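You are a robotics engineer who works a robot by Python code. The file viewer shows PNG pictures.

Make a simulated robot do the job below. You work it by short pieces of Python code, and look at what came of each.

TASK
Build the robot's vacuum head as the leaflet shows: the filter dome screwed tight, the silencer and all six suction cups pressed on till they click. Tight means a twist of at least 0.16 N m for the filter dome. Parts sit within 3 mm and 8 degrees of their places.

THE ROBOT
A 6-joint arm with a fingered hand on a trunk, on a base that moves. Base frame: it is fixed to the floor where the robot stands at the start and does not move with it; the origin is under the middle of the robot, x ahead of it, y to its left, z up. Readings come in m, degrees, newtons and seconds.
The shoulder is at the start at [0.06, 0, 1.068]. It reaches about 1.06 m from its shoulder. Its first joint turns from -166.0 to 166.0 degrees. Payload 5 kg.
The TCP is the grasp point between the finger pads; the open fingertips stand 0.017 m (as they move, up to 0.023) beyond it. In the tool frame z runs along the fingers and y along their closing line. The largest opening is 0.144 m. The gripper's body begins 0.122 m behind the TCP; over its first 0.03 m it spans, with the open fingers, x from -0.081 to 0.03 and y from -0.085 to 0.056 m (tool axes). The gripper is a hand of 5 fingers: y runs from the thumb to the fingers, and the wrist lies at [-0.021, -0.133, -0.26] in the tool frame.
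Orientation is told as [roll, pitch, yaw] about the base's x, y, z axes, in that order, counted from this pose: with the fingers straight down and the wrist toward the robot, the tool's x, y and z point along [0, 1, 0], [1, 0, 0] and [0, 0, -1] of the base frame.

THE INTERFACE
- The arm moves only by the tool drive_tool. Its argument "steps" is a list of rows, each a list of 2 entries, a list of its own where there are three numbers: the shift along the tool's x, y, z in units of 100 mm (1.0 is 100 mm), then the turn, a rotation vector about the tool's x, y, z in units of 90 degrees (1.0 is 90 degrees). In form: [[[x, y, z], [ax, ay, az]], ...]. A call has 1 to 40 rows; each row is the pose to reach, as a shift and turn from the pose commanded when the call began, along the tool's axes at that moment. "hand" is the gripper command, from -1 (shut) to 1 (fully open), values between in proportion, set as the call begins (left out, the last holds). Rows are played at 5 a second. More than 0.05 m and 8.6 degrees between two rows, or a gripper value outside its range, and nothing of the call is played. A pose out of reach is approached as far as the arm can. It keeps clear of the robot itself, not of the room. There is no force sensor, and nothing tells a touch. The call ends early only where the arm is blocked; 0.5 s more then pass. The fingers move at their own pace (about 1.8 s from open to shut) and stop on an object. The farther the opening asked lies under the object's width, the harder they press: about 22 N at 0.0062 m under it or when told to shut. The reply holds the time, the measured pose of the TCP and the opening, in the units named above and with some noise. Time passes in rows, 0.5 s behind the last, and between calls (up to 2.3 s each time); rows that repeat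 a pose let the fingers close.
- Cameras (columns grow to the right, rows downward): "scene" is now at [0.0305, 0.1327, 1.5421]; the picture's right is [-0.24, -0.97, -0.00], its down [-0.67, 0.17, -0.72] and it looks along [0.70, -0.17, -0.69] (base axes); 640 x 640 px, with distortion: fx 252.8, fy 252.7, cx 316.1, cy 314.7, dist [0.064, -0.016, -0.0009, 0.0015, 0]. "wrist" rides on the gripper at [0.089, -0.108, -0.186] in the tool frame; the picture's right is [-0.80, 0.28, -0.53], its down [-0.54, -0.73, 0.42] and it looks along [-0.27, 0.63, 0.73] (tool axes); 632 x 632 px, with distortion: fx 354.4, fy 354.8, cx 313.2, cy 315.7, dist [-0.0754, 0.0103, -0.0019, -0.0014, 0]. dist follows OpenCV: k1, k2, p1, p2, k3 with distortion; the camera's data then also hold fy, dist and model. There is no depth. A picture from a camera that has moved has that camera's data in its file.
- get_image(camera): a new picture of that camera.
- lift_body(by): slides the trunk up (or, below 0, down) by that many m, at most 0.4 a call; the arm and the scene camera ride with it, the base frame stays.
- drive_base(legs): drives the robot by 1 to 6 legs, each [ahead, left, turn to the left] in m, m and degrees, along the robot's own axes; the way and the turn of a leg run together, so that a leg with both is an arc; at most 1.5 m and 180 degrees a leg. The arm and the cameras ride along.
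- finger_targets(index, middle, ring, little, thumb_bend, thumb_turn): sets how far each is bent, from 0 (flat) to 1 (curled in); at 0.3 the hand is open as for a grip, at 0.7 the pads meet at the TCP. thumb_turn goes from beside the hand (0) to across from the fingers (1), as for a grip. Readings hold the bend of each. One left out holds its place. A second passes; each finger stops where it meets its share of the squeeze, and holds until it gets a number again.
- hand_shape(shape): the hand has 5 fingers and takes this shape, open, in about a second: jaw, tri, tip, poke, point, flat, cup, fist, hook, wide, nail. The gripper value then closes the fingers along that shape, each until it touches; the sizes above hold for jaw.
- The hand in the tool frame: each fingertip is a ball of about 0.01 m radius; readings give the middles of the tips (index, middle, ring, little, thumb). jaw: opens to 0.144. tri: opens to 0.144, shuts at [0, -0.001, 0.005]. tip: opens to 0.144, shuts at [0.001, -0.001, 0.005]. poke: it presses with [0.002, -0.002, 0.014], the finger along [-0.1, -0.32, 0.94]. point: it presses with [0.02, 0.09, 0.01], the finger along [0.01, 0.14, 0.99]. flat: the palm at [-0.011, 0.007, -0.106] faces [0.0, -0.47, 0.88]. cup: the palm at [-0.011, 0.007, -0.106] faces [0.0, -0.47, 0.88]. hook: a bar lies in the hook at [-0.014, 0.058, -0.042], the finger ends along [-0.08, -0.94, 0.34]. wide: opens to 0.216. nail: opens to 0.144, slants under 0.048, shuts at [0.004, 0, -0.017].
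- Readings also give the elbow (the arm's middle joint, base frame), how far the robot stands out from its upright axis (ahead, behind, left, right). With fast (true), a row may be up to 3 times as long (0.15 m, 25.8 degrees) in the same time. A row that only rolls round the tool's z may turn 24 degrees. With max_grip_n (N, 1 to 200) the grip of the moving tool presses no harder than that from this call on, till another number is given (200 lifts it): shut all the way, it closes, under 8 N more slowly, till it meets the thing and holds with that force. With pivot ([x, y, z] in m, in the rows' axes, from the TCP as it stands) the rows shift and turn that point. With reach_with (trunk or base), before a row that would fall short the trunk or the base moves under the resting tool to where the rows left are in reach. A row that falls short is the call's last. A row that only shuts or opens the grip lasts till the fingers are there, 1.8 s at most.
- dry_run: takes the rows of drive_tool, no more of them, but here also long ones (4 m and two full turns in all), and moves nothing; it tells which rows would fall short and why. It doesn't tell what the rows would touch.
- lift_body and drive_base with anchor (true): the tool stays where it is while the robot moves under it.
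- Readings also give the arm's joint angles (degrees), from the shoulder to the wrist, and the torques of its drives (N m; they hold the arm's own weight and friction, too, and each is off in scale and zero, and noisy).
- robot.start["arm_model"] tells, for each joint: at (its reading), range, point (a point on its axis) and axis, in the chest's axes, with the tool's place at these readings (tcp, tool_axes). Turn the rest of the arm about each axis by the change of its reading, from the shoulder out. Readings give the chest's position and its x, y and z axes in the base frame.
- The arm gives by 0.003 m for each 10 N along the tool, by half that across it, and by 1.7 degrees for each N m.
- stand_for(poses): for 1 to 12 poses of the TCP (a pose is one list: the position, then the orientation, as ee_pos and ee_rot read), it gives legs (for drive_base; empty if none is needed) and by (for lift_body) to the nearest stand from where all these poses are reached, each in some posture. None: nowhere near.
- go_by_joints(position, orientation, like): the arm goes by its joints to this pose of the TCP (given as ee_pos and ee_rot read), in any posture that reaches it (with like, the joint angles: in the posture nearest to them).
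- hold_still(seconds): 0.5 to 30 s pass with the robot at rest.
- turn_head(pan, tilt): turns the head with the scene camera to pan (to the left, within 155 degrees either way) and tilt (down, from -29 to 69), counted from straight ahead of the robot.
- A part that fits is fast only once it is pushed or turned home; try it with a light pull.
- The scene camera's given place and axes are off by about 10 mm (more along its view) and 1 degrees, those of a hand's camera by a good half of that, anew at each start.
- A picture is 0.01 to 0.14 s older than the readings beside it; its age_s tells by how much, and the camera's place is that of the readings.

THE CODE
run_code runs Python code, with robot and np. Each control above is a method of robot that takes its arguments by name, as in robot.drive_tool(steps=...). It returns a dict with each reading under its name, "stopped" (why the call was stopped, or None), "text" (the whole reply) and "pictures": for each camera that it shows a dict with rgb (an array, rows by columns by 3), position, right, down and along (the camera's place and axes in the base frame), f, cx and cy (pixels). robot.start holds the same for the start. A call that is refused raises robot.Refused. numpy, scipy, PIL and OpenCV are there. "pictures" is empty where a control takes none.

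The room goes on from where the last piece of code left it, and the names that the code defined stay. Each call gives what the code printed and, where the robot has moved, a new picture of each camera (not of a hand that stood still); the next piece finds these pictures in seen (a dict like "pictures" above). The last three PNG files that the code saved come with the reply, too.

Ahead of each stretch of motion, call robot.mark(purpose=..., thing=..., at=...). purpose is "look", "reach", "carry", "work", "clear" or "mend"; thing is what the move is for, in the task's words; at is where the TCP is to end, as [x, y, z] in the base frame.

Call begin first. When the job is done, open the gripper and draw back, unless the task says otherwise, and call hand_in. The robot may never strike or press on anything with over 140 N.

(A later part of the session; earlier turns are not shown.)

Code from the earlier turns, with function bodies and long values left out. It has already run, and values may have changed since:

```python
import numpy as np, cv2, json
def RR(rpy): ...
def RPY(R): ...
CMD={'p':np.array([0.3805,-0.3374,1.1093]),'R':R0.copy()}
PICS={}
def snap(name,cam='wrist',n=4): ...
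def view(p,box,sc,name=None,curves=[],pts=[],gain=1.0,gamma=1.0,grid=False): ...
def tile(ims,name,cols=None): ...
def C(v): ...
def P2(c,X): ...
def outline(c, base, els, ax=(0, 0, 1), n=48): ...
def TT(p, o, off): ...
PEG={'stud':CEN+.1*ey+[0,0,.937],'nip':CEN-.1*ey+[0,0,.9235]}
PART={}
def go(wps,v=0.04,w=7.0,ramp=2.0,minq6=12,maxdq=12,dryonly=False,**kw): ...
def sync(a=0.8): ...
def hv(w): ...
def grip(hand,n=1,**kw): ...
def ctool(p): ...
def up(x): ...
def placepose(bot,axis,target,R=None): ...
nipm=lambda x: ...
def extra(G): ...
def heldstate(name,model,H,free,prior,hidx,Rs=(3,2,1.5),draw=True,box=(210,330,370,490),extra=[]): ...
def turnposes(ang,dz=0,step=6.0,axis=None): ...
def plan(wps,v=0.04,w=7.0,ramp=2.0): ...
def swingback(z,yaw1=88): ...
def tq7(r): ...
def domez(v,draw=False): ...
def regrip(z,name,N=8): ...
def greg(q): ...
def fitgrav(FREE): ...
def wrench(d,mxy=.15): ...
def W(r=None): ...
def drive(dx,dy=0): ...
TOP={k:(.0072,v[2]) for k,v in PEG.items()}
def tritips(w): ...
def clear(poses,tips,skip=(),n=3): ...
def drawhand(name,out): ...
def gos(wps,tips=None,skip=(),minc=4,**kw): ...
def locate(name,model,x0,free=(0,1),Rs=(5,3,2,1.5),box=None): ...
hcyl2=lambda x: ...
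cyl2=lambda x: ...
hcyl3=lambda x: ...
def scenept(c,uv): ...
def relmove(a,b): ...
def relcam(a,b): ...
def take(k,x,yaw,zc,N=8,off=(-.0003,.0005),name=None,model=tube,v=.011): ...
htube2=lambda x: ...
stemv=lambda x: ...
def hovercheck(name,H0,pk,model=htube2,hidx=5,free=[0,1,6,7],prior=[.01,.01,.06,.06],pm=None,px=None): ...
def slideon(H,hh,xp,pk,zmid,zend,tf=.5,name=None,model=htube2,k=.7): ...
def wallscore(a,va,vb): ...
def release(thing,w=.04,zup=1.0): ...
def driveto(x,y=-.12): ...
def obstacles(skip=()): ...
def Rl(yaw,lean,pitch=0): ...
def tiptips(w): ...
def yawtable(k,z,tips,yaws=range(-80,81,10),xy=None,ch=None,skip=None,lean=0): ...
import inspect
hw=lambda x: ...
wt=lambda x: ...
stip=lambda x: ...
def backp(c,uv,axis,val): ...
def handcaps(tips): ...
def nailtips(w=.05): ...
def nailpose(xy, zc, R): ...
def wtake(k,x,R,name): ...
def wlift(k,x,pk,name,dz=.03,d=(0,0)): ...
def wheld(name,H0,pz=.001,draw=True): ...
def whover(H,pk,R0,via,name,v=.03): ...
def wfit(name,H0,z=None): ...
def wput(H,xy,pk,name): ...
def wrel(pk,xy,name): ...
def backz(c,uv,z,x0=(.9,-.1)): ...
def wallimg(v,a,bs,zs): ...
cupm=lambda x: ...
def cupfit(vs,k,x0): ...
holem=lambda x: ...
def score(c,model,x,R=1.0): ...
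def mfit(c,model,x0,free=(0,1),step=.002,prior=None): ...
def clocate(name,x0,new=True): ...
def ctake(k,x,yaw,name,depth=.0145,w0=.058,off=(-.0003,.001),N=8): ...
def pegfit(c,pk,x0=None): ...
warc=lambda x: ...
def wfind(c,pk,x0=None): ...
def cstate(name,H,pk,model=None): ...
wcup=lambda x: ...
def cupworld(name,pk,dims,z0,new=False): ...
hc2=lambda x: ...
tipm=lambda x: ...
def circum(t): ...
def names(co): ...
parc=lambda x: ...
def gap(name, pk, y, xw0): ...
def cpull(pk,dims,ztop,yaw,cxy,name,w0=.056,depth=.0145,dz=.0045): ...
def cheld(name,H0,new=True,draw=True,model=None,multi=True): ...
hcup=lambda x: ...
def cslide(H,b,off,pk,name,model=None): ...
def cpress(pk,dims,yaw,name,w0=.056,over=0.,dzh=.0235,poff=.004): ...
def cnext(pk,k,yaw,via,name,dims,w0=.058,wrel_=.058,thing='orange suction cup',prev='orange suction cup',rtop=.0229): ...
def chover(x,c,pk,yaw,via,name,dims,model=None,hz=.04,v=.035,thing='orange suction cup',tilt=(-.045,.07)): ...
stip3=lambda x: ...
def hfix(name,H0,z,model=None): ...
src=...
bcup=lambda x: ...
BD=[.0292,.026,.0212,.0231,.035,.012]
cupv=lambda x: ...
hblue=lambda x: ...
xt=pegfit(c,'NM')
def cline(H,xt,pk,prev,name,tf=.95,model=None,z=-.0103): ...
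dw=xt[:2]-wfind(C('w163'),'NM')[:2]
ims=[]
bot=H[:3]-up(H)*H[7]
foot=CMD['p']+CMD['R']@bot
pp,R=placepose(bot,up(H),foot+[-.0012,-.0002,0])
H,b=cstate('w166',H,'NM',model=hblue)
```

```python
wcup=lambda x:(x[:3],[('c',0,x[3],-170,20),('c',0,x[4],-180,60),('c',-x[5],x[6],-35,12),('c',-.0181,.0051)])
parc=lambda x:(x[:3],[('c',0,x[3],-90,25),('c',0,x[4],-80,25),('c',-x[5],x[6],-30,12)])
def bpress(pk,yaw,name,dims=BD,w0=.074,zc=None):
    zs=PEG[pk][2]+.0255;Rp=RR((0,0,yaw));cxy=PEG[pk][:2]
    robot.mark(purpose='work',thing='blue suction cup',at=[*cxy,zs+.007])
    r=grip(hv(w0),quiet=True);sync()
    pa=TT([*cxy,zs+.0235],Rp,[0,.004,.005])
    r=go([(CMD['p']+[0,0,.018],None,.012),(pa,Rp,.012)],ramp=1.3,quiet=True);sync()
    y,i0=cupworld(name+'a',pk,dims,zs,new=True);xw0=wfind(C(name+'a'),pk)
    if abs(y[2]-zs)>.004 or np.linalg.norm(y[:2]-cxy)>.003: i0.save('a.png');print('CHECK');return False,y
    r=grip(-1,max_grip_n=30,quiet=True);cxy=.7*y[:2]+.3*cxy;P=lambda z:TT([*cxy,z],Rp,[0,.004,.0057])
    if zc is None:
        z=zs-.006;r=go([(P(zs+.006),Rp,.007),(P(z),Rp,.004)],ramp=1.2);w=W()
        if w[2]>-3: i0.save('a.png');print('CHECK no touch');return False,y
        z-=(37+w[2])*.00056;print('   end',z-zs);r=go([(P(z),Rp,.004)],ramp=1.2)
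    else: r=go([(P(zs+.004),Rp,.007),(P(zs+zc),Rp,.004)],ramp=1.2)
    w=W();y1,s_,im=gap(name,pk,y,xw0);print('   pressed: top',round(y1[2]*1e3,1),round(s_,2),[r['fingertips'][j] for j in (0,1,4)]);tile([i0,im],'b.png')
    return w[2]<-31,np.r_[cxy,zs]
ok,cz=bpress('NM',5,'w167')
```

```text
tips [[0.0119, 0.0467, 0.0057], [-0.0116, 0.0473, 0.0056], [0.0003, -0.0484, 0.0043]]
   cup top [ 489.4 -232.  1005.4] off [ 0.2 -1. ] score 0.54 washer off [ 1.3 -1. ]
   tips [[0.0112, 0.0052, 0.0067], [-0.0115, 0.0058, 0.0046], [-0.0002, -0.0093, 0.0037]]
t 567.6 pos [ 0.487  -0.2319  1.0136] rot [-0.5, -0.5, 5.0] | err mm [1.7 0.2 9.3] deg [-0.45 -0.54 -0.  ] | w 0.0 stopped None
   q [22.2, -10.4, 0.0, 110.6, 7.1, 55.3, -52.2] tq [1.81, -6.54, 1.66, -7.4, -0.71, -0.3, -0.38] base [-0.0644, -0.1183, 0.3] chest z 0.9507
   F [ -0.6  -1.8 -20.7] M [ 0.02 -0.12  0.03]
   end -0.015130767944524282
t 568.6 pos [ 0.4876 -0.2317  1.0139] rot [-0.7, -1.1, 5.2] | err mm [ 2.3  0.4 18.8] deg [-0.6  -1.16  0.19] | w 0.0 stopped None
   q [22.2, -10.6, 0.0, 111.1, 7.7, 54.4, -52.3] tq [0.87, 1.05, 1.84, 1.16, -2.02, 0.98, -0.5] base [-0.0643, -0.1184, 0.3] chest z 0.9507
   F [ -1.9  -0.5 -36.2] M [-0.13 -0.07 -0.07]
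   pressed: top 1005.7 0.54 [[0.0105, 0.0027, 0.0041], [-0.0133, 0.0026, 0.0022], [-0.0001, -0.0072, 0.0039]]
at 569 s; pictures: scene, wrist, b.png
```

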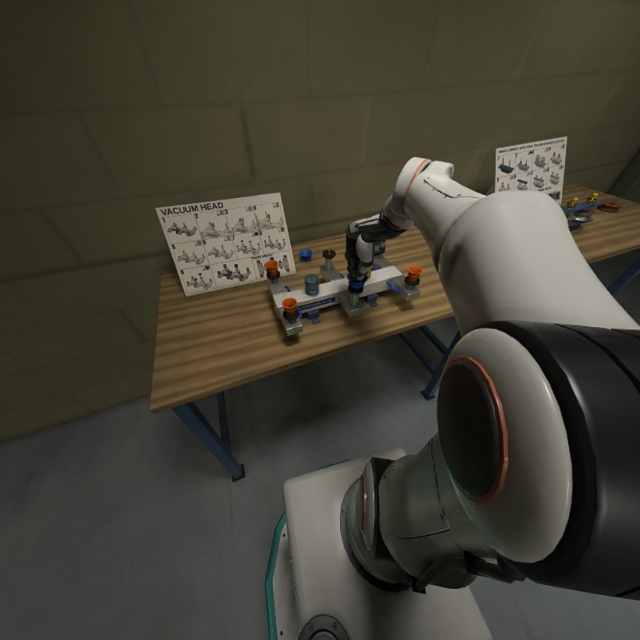

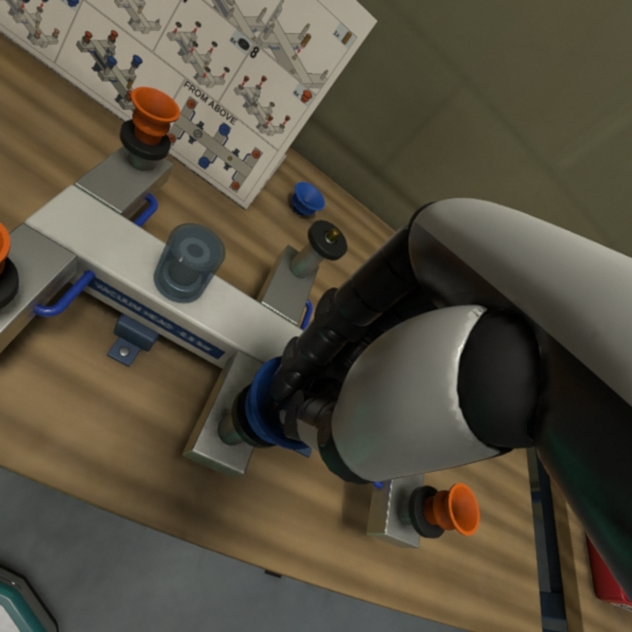

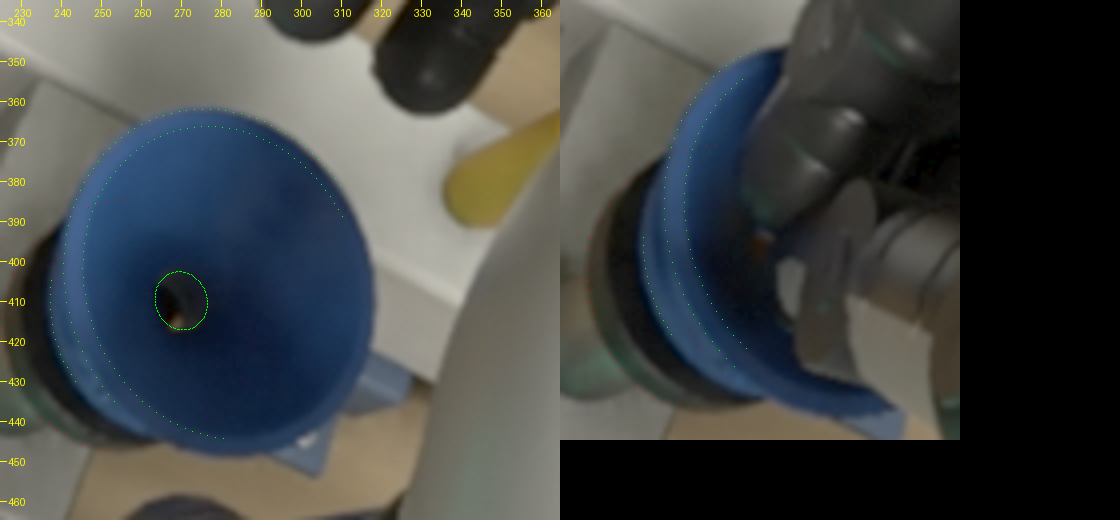

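```python
src=src if 'def cpull' in src else None
w,yb,yc=cpull('NM',BD,cz[2],5,cz[:2]+[.0015,0],'w168',w0=.074,depth=.0145,dz=.0046)
```

```text
tips [[0.0122, 0.0473, 0.0062], [-0.0122, 0.0471, 0.0047], [-0.0001, -0.0488, 0.0047]]
   F [ 0.4  1.  -0.3] M [-0.1   0.01  0.03]
   cup top [ 489.4 -231.3 1004.1] off [ 0.2 -0.3] score 0.4 washer off [ 1.1 -0.3]
   tips [[0.0116, 0.0281, 0.006], [-0.0121, 0.027, 0.0061], [-0.0003, -0.0328, 0.004]]
   F [-0.6  1.1  0.5] M [-0.   -0.06 -0.03]
   cup top [ 489.1 -231.  1006.7] off [-0.1 -0. ] score 0.43 washer off [ 2.2 -0.6]
   F [0.4 0.6 6.9] M [ 0.08 -0.04  0.06]
   cup top [ 489.  -230.9 1005.8] off [-0.3  0.1] score 0.46 washer off [ 1.3 -0.5]
   hand moved (array([ 0.84, -0.5 ,  1.15]), array([ 0.02, -0.05,  0.01]), 295, 0.07) width 0.0379
at 576 s; pictures: scene, wrist, a.png
```

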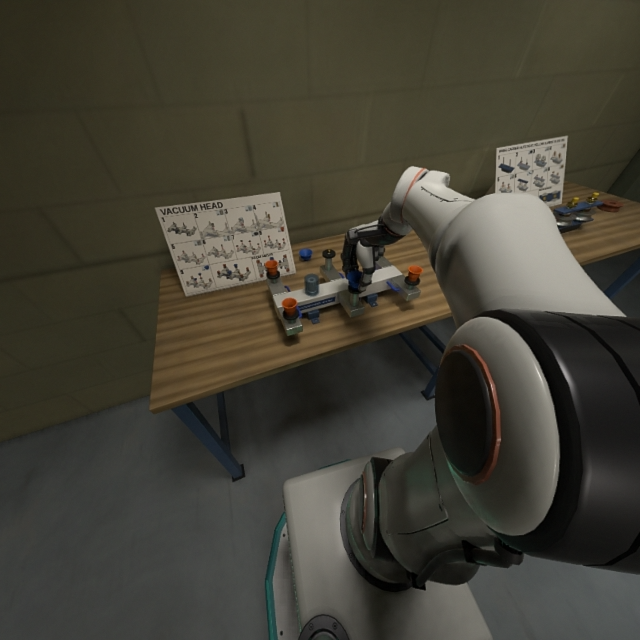

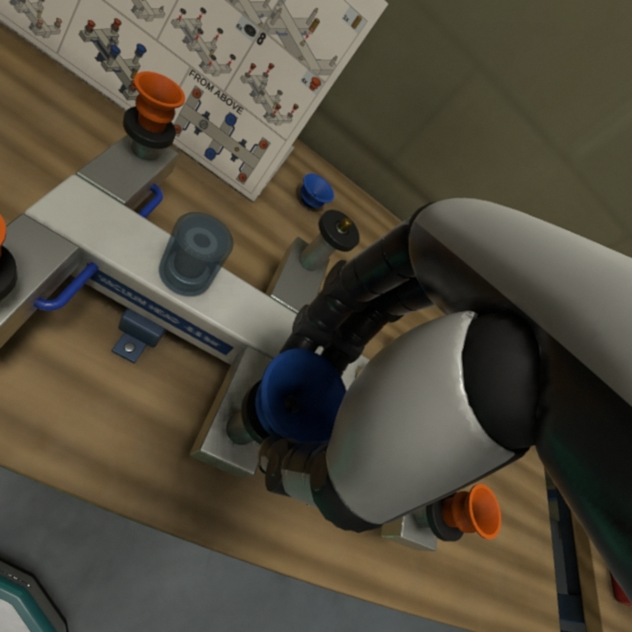

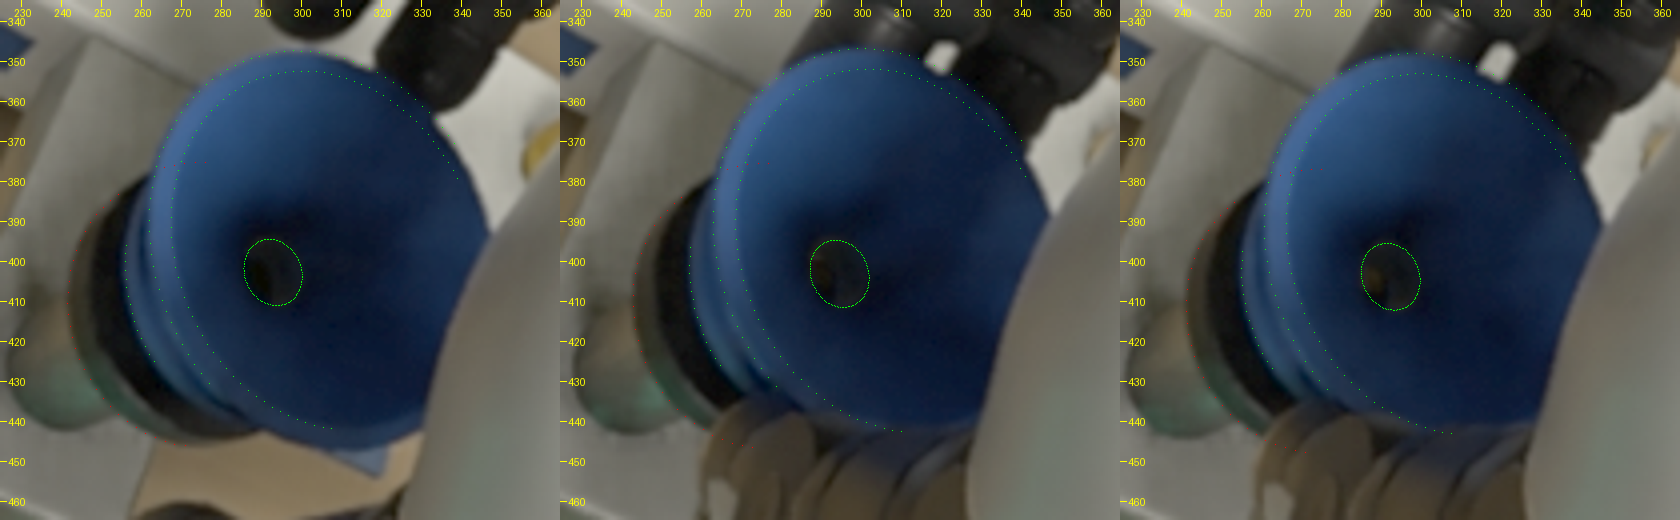

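```python
TOP['NM']=(.0293,1.006);PART['b2'][:2]=[.897,-.168]
robot.mark(purpose='clear',thing='blue suction cup',at=[*CMD['p'][:2],1.06])
r=grip(hv(.074),quiet=True,max_grip_n=30);sync()
p=PART['b2'];robot.mark(purpose='reach',thing='blue suction cup',at=[*p[:2],.847]);c0=CMD['p'].copy();hp=np.r_[p[:2],.905]
r=gos([(c0+[0,0,.052],None,.018),([.64,-.22,1.06],(0,0,0),.035)],tips=tritips(.074));sync()
r=driveto(.06)
r=gos([(hp+[-.025,-.008,.11],(0,0,0),.035),(hp,(0,0,0),.02)],skip=['b2'],tips=tritips(.074));sync()
x,c=clocate('w169',np.r_[p,BD])
```

```text
tips [[0.0129, 0.0476, 0.0054], [-0.0122, 0.0465, 0.0053], [0.0009, -0.0495, 0.0043]]
   clear [('NM', 6, 8), ('FM', 62, 0), ('stud', 77, 0)]
t 580.0 pos [ 0.6392 -0.2217  1.0602] rot [-0.2, -0.2, 0.0] | err mm [-0.8 -1.7  0.2] deg [-0.2 -0.2 -0. ] | w 0.0742 stopped None
   q [13.7, 11.8, 0.0, 79.4, -6.6, 61.8, -33.6] tq [0.26, -25.38, 1.08, -18.78, 0.83, -1.47, -0.02] base [-0.0644, -0.1183, 0.3] chest z 0.9513
t 581.6 pos [ 0.7637 -0.2209  1.0587] rot [-0.2, -0.2, 0.0] | err mm [-0.5 -0.5 -0.7] deg [-0.03 -0.03  0.06] | w 0.0742 stopped None
   q [13.7, 11.9, 0.0, 79.4, -6.6, 61.8, -33.6] tq [0.4, -25.9, 1.12, -19.05, 0.71, -1.41, -0.02] base [0.0647, -0.1171, 0.2] chest z 0.9514
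   clear [('leaflet', 41, 11), ('FM', 60, 8), ('wall', 82, 1)]
t 584.5 pos [ 0.8968 -0.1685  0.9066] rot [0.2, 0.1, -0.1] | err mm [-0.2 -0.5  1.6] deg [ 0.2  0.1 -0.1] | w 0.0742 stopped None
   q [6.5, 35.0, 0.0, 67.7, -6.3, 47.3, -21.8] tq [0.2, -33.93, 1.79, -18.96, 0.37, -1.49, -0.03] base [0.0648, -0.1171, 0.2] chest z 0.9515
   found [ 897.2 -169.1  854.8] moved [ 0.2 -1.1  0. ] score 0.54 0.15 tool [-1.3  0.7 50.9]
at 584 s; pictures: scene, wrist, a.png
```

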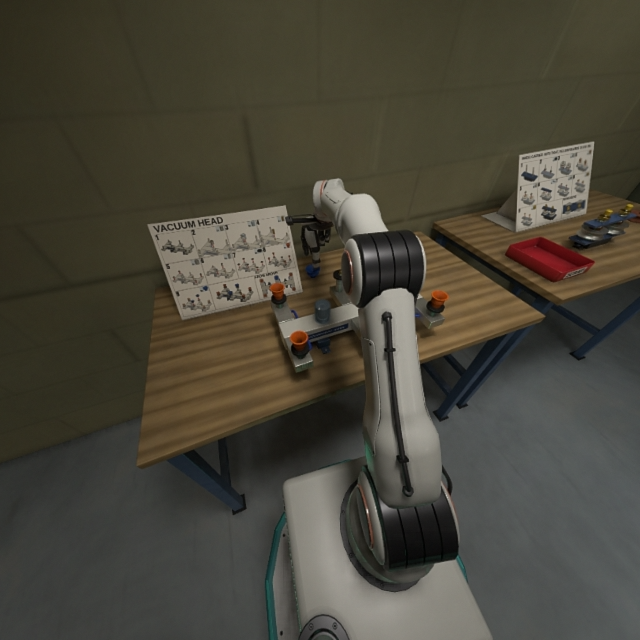

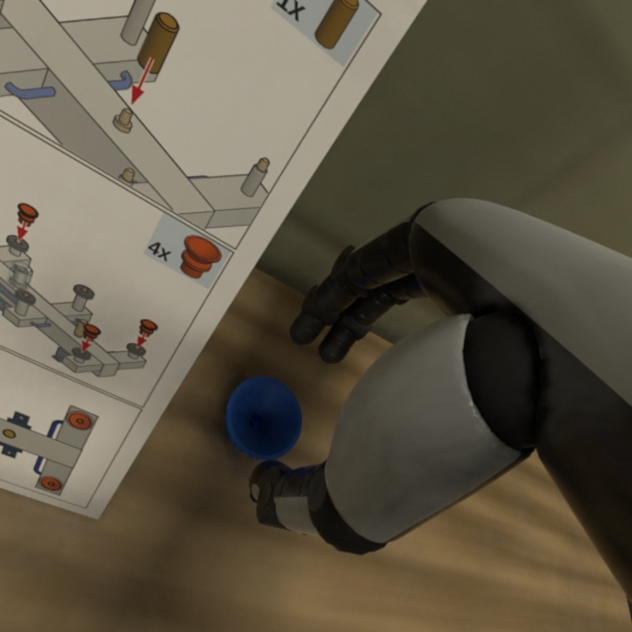

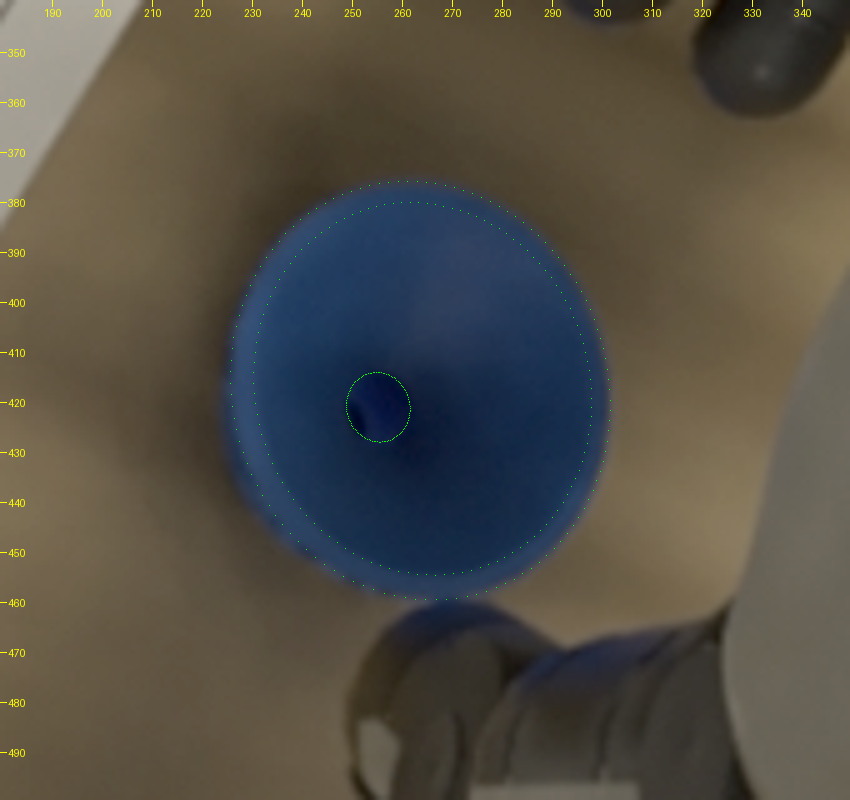

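```python
x,c=ctake('b2',x,0,'w170',depth=.015,w0=.074,off=(0,-.0005))
H0=np.r_[c['TR'].T@(x[:3]-c['T']),BD,-.02,.05];H0[2]=-.0103
Hp,s_=hfix('w170',H0,-.0103,hblue);print((Hp[:3]*1e3).round(1),np.degrees(Hp[-2:]).round(1),s_)
if s_<.25: Hp=np.r_[.0005,0,-.0103,BD,-.03,.06]
robot.mark(purpose='carry',thing='blue suction cup',at=[*PEG['FM'][:2],PEG['FM'][2]+.02])
pp,R=placepose(Hp[:3]-up(Hp)*Hp[7],up(Hp),PEG['FM']+[0,0,.058],RR((0,0,-3)));c0=CMD['p'].copy()
r=gos([(c0+[0,0,.02],None,.012),(c0+[-.025,-.015,.15],None,.03),(pp+[.07,.005,.008],R,.038),(pp,R,.02)],skip=['FM']);sync();print([r['fingertips'][i] for i in (0,1,4)],circum(r['fingertips']))
H=cheld('w171',Hp,draw=False,model=hblue);c=C('w171');xt=pegfit(c,'FM')
m=P2(c,xt-[0,0,.006])[0]
tile([view(c,(200,335,355,465),5,curves=[outline(ctool(PICS['w171']),*hblue(H),n=120)[0],(outline(c,*stip3(xt),n=80)[0],'red')],gamma=.55,grid=True),view(c,(m[0]-22,m[1]-22,m[0]+22,m[1]+22),14,curves=[(outline(c,*stip3(xt),n=100)[0],'red')],gamma=.5,grid=True)],'a.png')
```

```text
clear [('leaflet', 41, 11), ('leaffoot', 57, 0), ('FM', 79, 14)]
t 586.5 pos [ 0.8974 -0.17    0.8434] rot [0.2, 0.1, -0.1] | err mm [-0.3 -0.9 -1.4] deg [ 0.2  0.1 -0.1] | w 0.0742 stopped None
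   q [6.6, 37.4, 0.0, 72.6, -2.7, 38.7, -21.0] tq [0.47, -35.32, 1.5, -18.05, 0.38, -1.72, 0.02] base [0.0648, -0.1171, 0.2] chest z 0.9515
   F [-0.6  0.2  0.5] M [-0.07 -0.05 -0.03]
   found [ 896.7 -168.9  854.8] moved [-0.5  0.1  0. ] score 0.36 0.12 tool [  0.2  -0.6 -11.6]
t 588.4 pos [ 0.8974 -0.1701  0.8435] rot [0.2, 0.1, -0.1] | err mm [ 0.1 -1.  -0. ] deg [-0.01  0.07  0.02] | w 0.0384 stopped None
   q [6.6, 37.4, 0.0, 72.6, -2.7, 38.7, -21.0] tq [0.59, -35.22, 1.77, -18.36, 0.38, -1.69, 0.07] base [0.0648, -0.1171, 0.2] chest z 0.9514
   tips [[0.0118, 0.0267, 0.0071], [-0.0123, 0.0261, 0.0051], [0.0004, -0.0341, 0.0038]]
   F [-0.5  0.1  0.7] M [-0.06 -0.02 -0.09]
   found [ 896.  -169.4  854.8] moved [-0.7 -0.5  0. ] score 0.29 0.13 tool [ -0.2  -1.3 -11.5]
[ -0.4  -0.4 -10.3] [1.3 0.8] 0.3604969948478693
   clear [('leaflet', 43, 11), ('leaffoot', 55, 0), ('wall', 94, 1)]
t 591.9 pos [ 0.6869 -0.207   1.0616] rot [0.9, -1.1, -2.7] | err mm [-1.6  0.5 -0.1] deg [-0.37 -0.24  0.3 ] | w 0.0374 stopped None
   q [14.3, -2.0, 0.0, 95.6, -5.2, 57.7, -30.5] tq [0.43, -19.89, 1.78, -19.73, 0.64, -1.53, -0.08] base [0.0648, -0.1171, 0.2] chest z 0.9514
[[0.0118, 0.0267, 0.0071], [-0.0127, 0.0255, 0.0047], [-0.0004, -0.0327, 0.0048]] (array([ 0.0009, -0.002 ]), np.float64(0.030708950170824735), np.float64(0.005533333333333334))
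   H [ -0.   -1.  -11.7] [-0.2  0.6] bot [ 0.1 -1.4 23.3] at tips [ 0.  -1.2] score 0.45 0.19 w 0.0374
   tip [ 0.16 -1.22] 0.52 washer [ 0.48 -0.81] 0.13
at 592 s; pictures: scene, wrist, a.png
```

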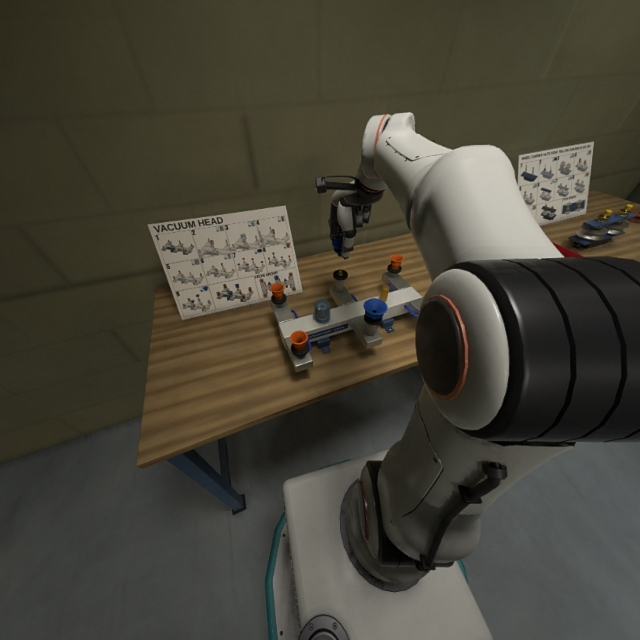

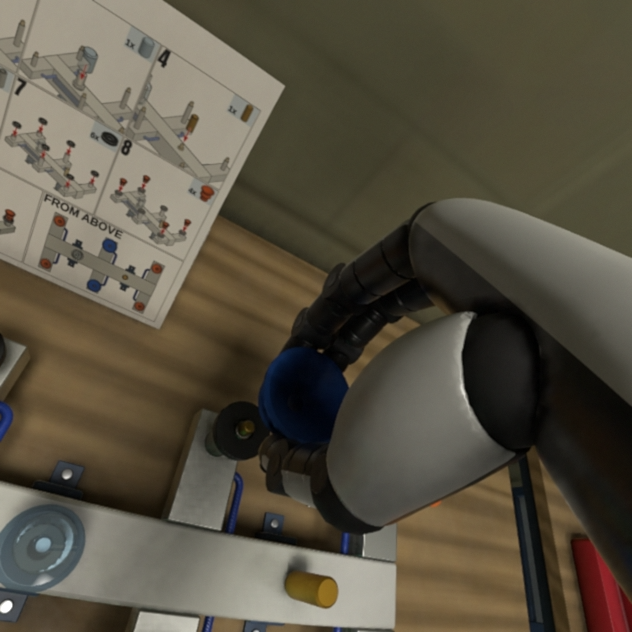

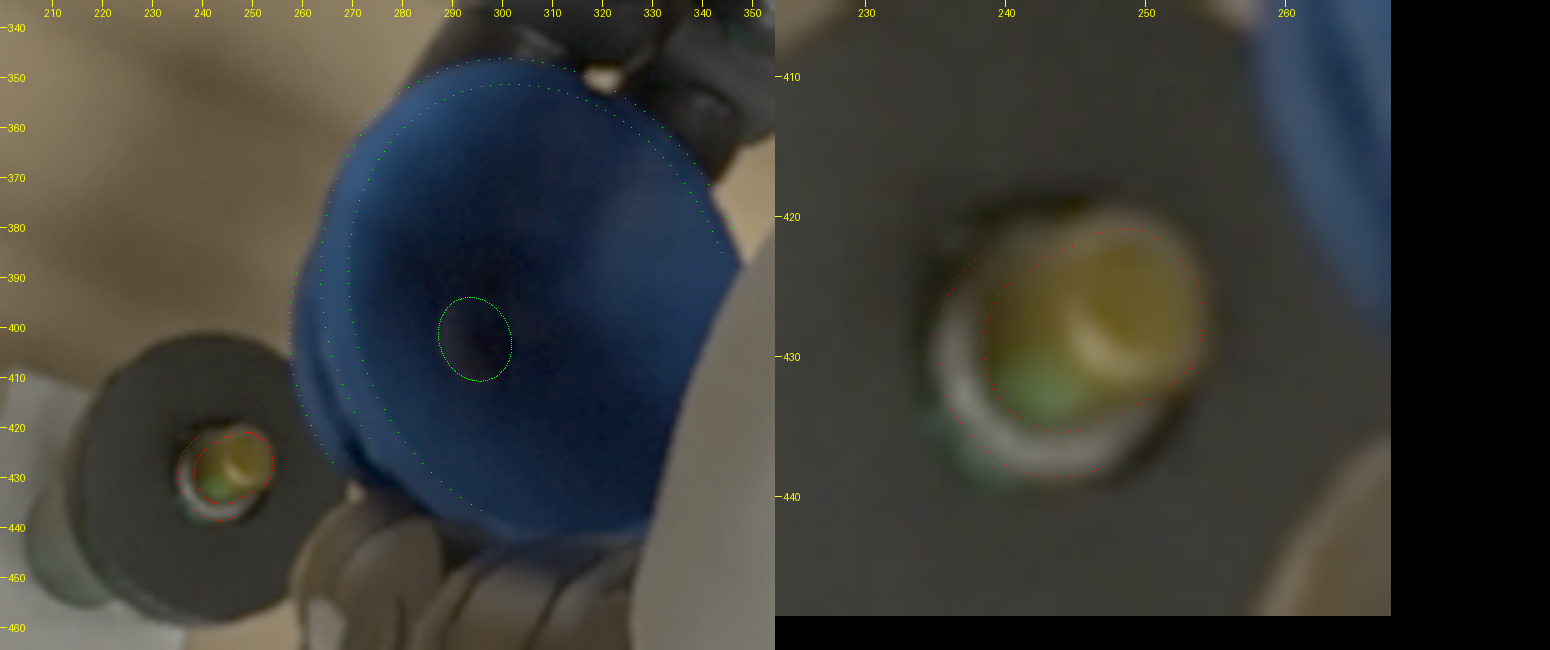

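```python
src=inspect.getsource(cline);i=src.index('    try:');j=src.index('    view(');exec(src[:i]+src[j:])
xt[:2]+=[.0002,.0002]
H,b,off=cline(H,xt,'FM','w171','w172',model=hblue,z=-.0112)
```

```text
t 593.6 pos [ 0.6898 -0.2094  1.0075] rot [-0.1, -0.4, -2.6] | err mm [ 0.7 -0.5  0.7] deg [ 0.1  -0.02  0.22] | w 0.0374 stopped None
   q [13.9, -0.8, 0.0, 101.6, -3.2, 49.7, -29.2] tq [0.82, -21.53, 0.61, -19.08, 0.69, -1.59, 0.1] base [0.0648, -0.1171, 0.2] chest z 0.9514
   F [-0.6  0.1  1.1] M [ 0.01 -0.04 -0.09]
   bot [-0.1 -1.  23.8] [-0.1 -1.3 23.8] 0.45 foot [ 689.3 -209.5  983.2] peg [ 688.3 -208.3] off [ 0.98 -1.12] by readings [ 1.1  -0.42] lean [ 0.2 -0.1]
at 594 s; pictures: scene, wrist, a.png
```

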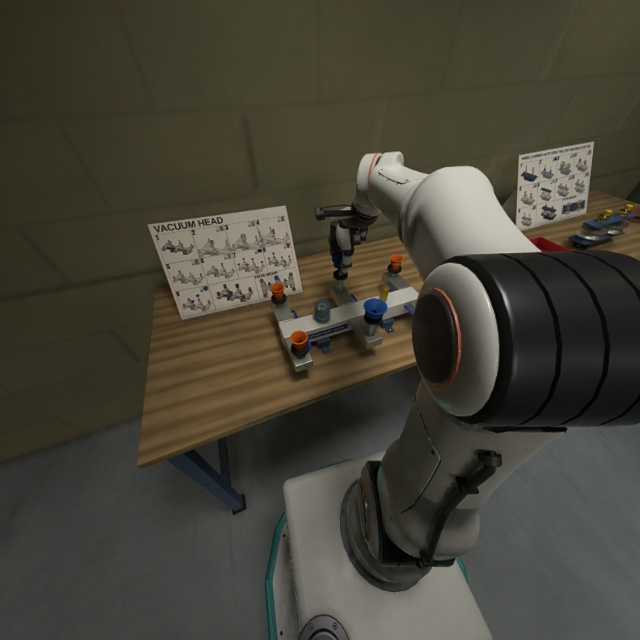

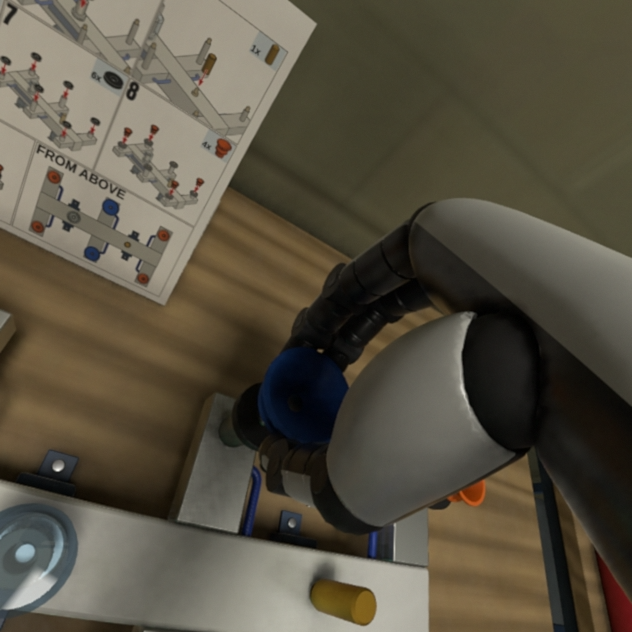

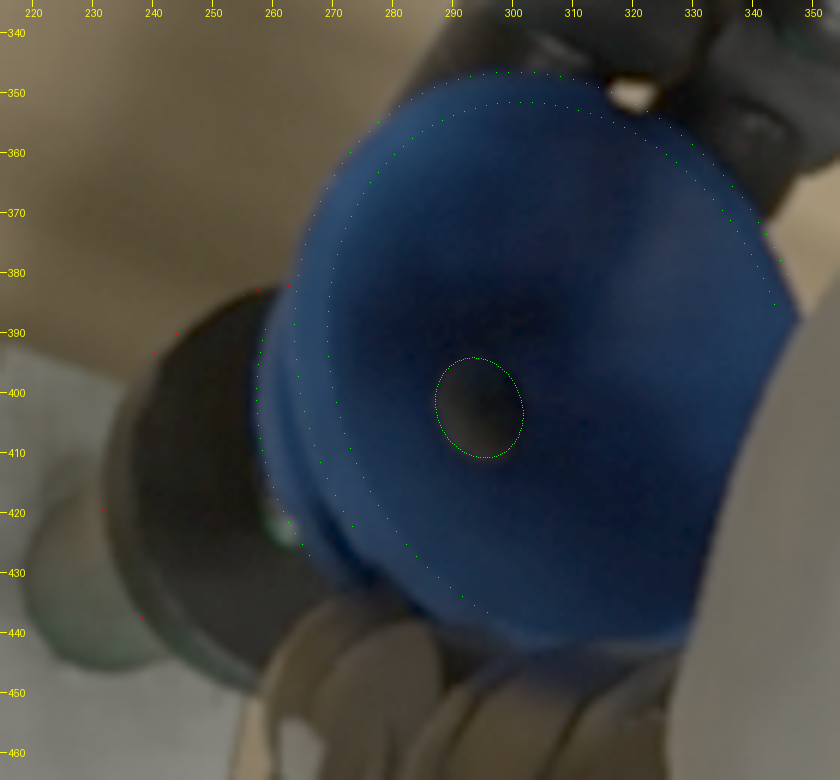

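```python
ok,H,b=cslide(H,b,np.array([.0014,-.001]),'FM','w173',model=hblue)
```

```text
F [-0.6  0.2  0.5] M [ 0.02 -0.06  0.11]
t 595.5 pos [ 0.6889 -0.2079  0.9956] rot [-0.1, -0.6, -2.6] | err mm [1.1 0.1 2.9] deg [ 0.09 -0.22  0.22] | w 0.0374 stopped None
   q [13.7, -0.9, 0.0, 103.6, -2.4, 47.3, -28.6] tq [0.19, -20.16, 1.16, -17.93, 0.82, -1.01, 0.03] base [0.0648, -0.1172, 0.2] chest z 0.9515
   F [-1.6  1.3 -0.5] M [ 0.05 -0.01  0.04]
   H [ -0.2  -0.9 -11.5] [-0.1  0.5] bot [-0.1 -1.2 23.5] at tips [-0.1 -1.1] score 0.49 0.16 w 0.0374
   foot [ 688.1 -208.   971.5] off [0.2 0.1] under tip 7.5 lean [-0.1  0.1] T-cmd [1.3 0.2 2.3]
at 596 s; pictures: scene, wrist, a.png
```

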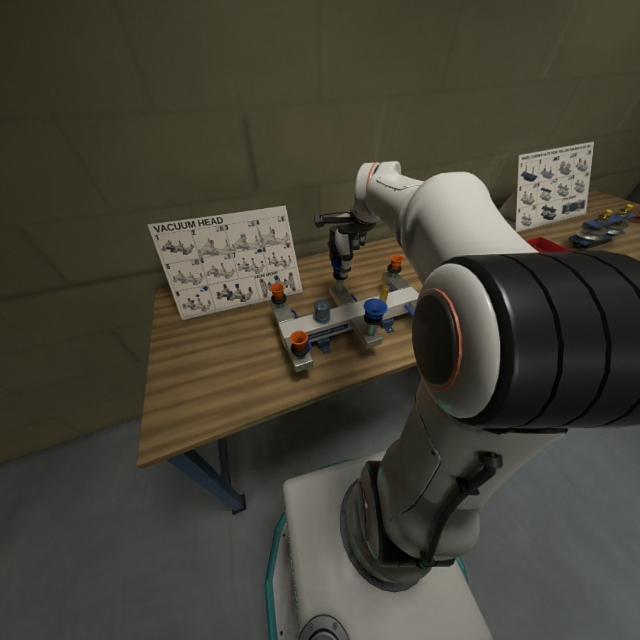

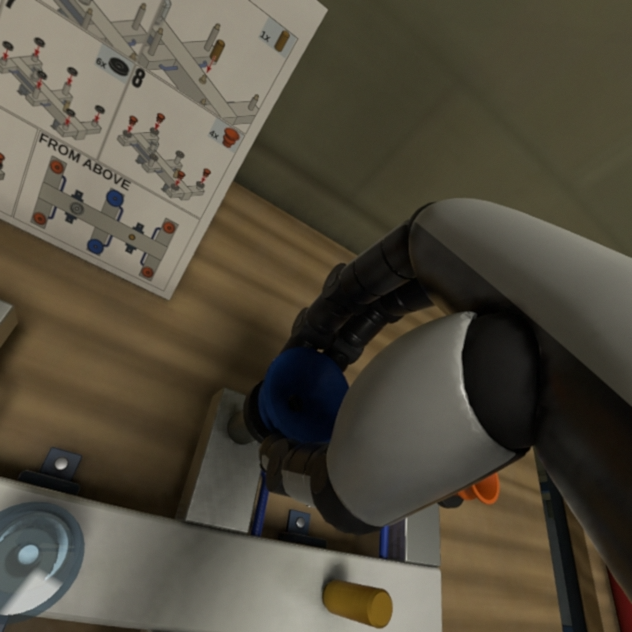

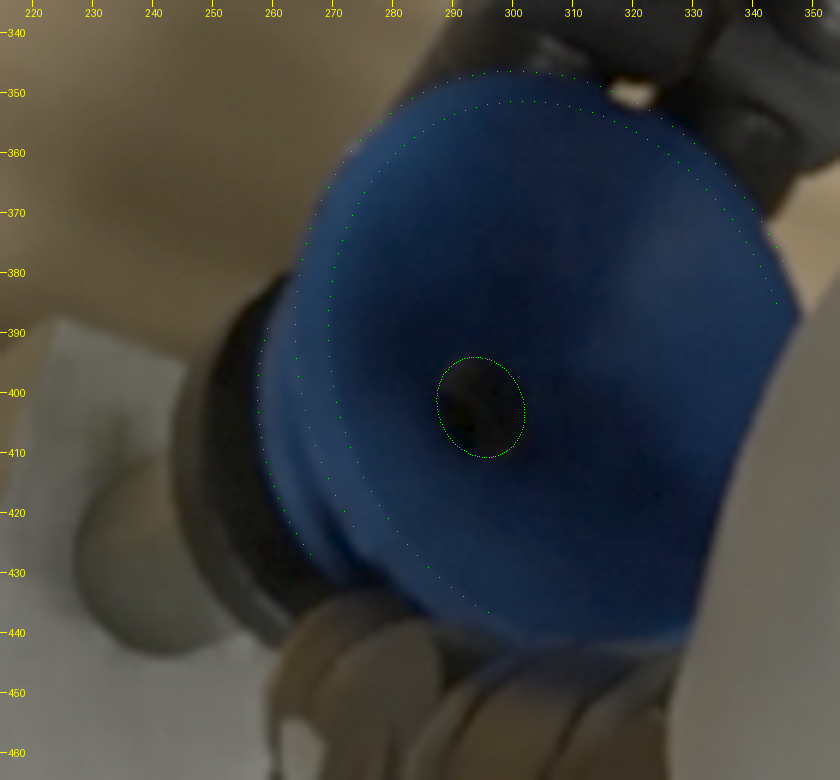

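```python
ok,cz=bpress('FM',-3,'w174',zc=-.016)
if ok: w,yb,yc=cpull('FM',BD,cz[2],-3,cz[:2]+[.001,0],'w175',w0=.074,depth=.0145,dz=.0046)
```

```text
tips [[0.0112, 0.0474, 0.0064], [-0.0117, 0.0464, 0.0059], [0.0012, -0.0499, 0.0042]]
   cup top [ 688.4 -209.8 1003.9] off [ 0.5 -1.7] score 0.56 washer off [ 0.7 -1.3]
   tips [[0.0131, 0.0069, 0.0057], [-0.0124, 0.0059, 0.0065], [0.0014, -0.0102, 0.0041]]
t 604.2 pos [ 0.6867 -0.2095  1.0138] rot [-0.1, -1.3, -3.2] | err mm [ 2.5 -0.5 19.6] deg [-0.17 -1.29 -0.2 ] | w 0.0 stopped None
   q [13.7, -1.9, 0.0, 102.4, -3.4, 49.0, -28.2] tq [2.25, -1.26, 0.95, -1.08, -1.3, 1.54, -0.57] base [0.0648, -0.1171, 0.2] chest z 0.9525
   F [ -1.9  -2.1 -32.4] M [0.11 0.02 0.09]
   pressed: top 1003.5 0.58 [[0.0115, 0.003, 0.0042], [-0.0114, 0.0028, 0.0034], [0.0001, -0.0072, 0.0032]]
   tips [[0.0122, 0.0473, 0.0063], [-0.0118, 0.0467, 0.0054], [0.0001, -0.048, 0.0052]]
   F [-0.2 -0.1  1.3] M [ 0.02  0.05 -0.  ]
   cup top [ 687.9 -208.7 1004.9] off [ 0.1 -0.7] score 0.38 washer off [ 0.8 -1.1]
   tips [[0.0115, 0.0285, 0.0062], [-0.0126, 0.0267, 0.0057], [0.0004, -0.0333, 0.0036]]
   F [-0.6 -0.4 -0.1] M [ 0.05 -0.08  0.05]
   cup top [ 687.1 -208.4 1005.9] off [-0.8 -0.4] score 0.41 washer off [ 0.6 -1.2]
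   F [-1.5 -1.2  8.9] M [ 0.1  -0.08  0.01]
   cup top [ 686.2 -207.3 1005.8] off [-1.6  0.7] score 0.44 washer off [-0.2  0.2]
   hand moved (array([-0.24, -0.27,  1.5 ]), array([-0.01,  0.02,  0.04]), 299, 0.05) width 0.0357
at 611 s; pictures: scene, wrist, b.png, a.png
```

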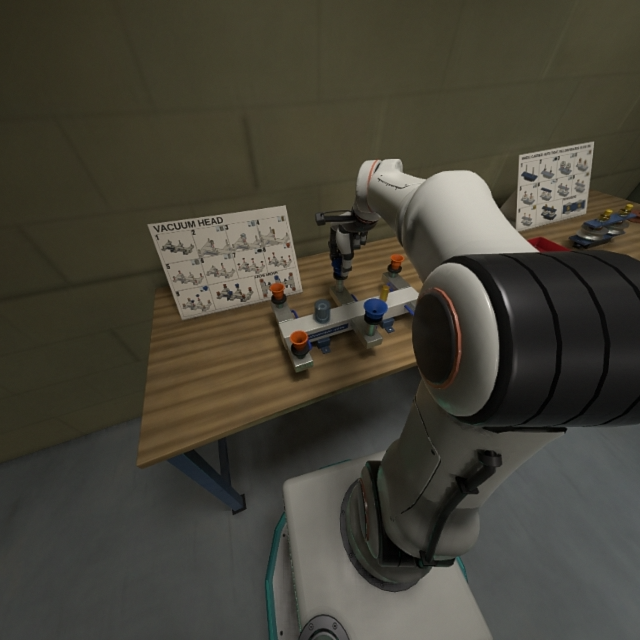

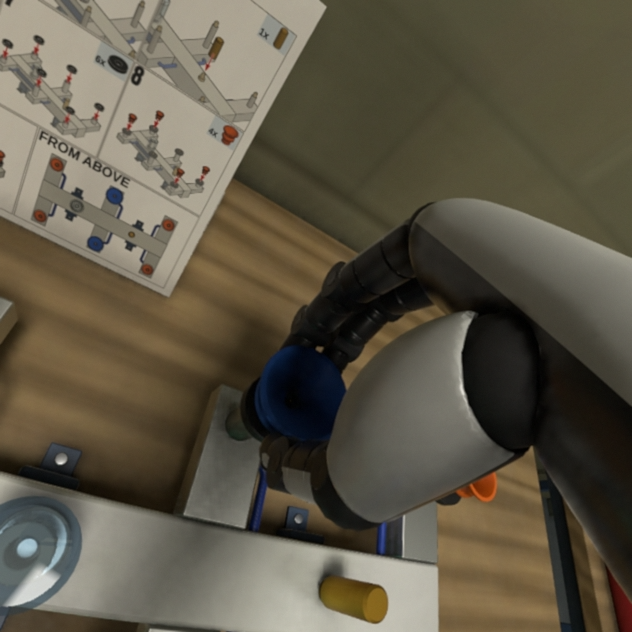

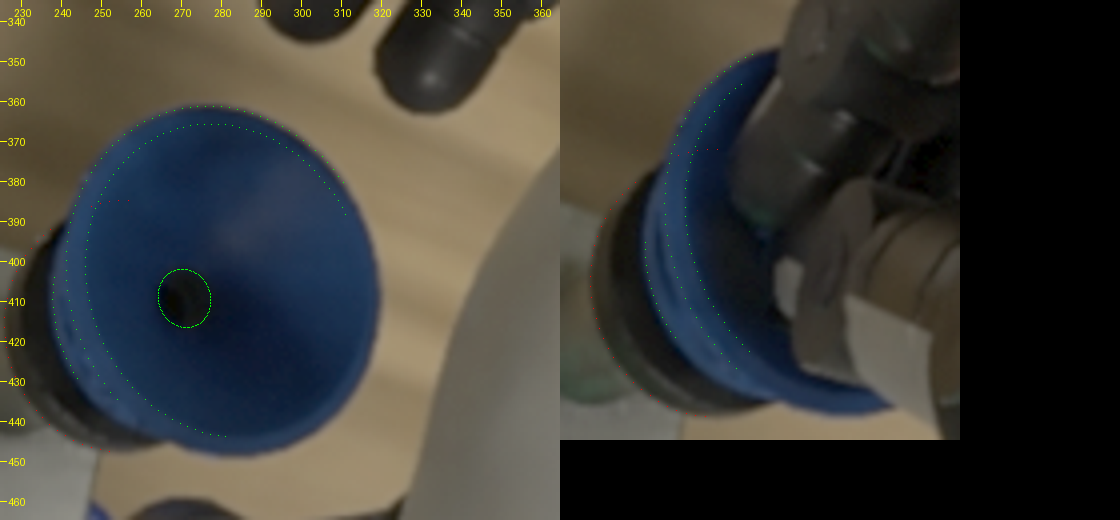

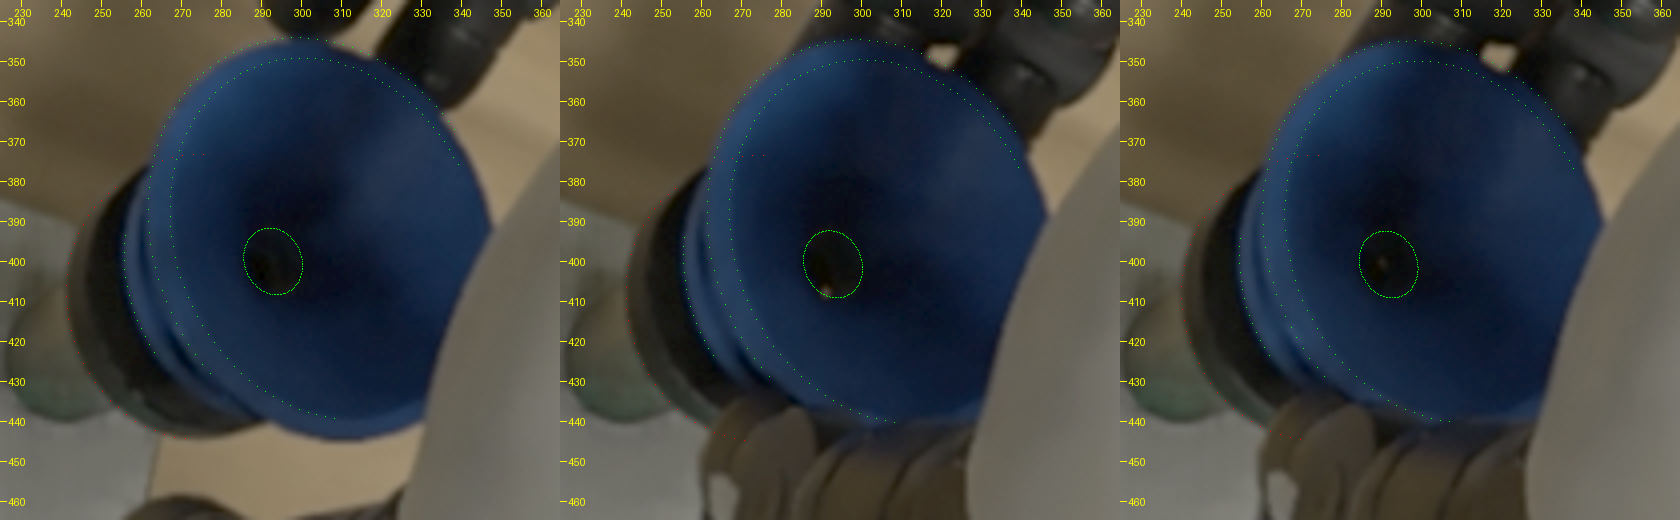

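```python
TOP['FM']=(.0293,1.006)
robot.mark(purpose='clear',thing='blue suction cup',at=[.60,-.32,1.15])
r=grip(1,quiet=True,max_grip_n=200);sync();c0=CMD['p'].copy()
r=gos([(c0+[0,0,.06],None,.02),([.60,-.32,1.15],(0,0,-5),.035)],tips=tritips(.144));sync()
snap('w176',n=10);s=snap('s176',cam='scene',n=10)
view(s,(240,215,460,390),5,'a.png',gamma=.75)
view(C('w176'),(0,130,420,632),2,'b.png',gamma=.7)
for v in ('w42','w43','w44','w47','w48','w49','w50'): print(v,PICS[v]['ee'],wrench(PICS[v]['rd'])[0].round(2),PICS[v]['rd']['gripper_width'])
```

```text
tips [[0.012, 0.0768, 0.0075], [-0.0126, 0.0818, 0.0043], [-0.0004, -0.082, 0.0026]]
   clear [('FM', 37, 5), ('stud', 67, 8), ('NM', 77, 8)]
t 619.6 pos [ 0.5991 -0.3195  1.1522] rot [0.2, -0.1, -4.9] | err mm [-0.9  0.5  2.2] deg [ 0.19 -0.12  0.1 ] | w 0.137 stopped None
   q [32.0, -5.7, 0.0, 86.4, -4.6, 78.3, -51.2] tq [-0.18, -16.75, 1.39, -18.0, 1.23, -0.92, 0.05] base [0.0648, -0.1171, 0.2] chest z 0.9517
w42 [ 0.5986 -0.3164  0.9446] [-0.73 -2.4   2.67 -0.01  0.12  0.04] 0.0094
w43 [ 0.5986 -0.3163  0.9446] [ 0.28 -1.11  1.74 -0.01 -0.02  0.01] 0.0094
w44 [ 0.5992 -0.3174  0.9464] [ 1.54 -0.36 -0.27 -0.02  0.09  0.07] 0.0092
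w47 [ 0.5979 -0.3164  0.9448] [ -0.3   -2.48 -18.35   0.    -0.03  -0.01] 0.0098
w48 [ 0.5981 -0.317   0.9419] [ -0.72  -3.5  -23.9   -0.08  -0.07  -0.06] 0.0113
w49 [ 0.5975 -0.3142  0.9412] [-4.48 -1.45  0.11  0.02  0.05 -0.05] 0.011
w50 [ 0.5985 -0.3154  0.9464] [-2.03 -2.52  4.95  0.02  0.05 -0.03] 0.0088
at 622 s; pictures: scene, wrist, a.png, b.png
```

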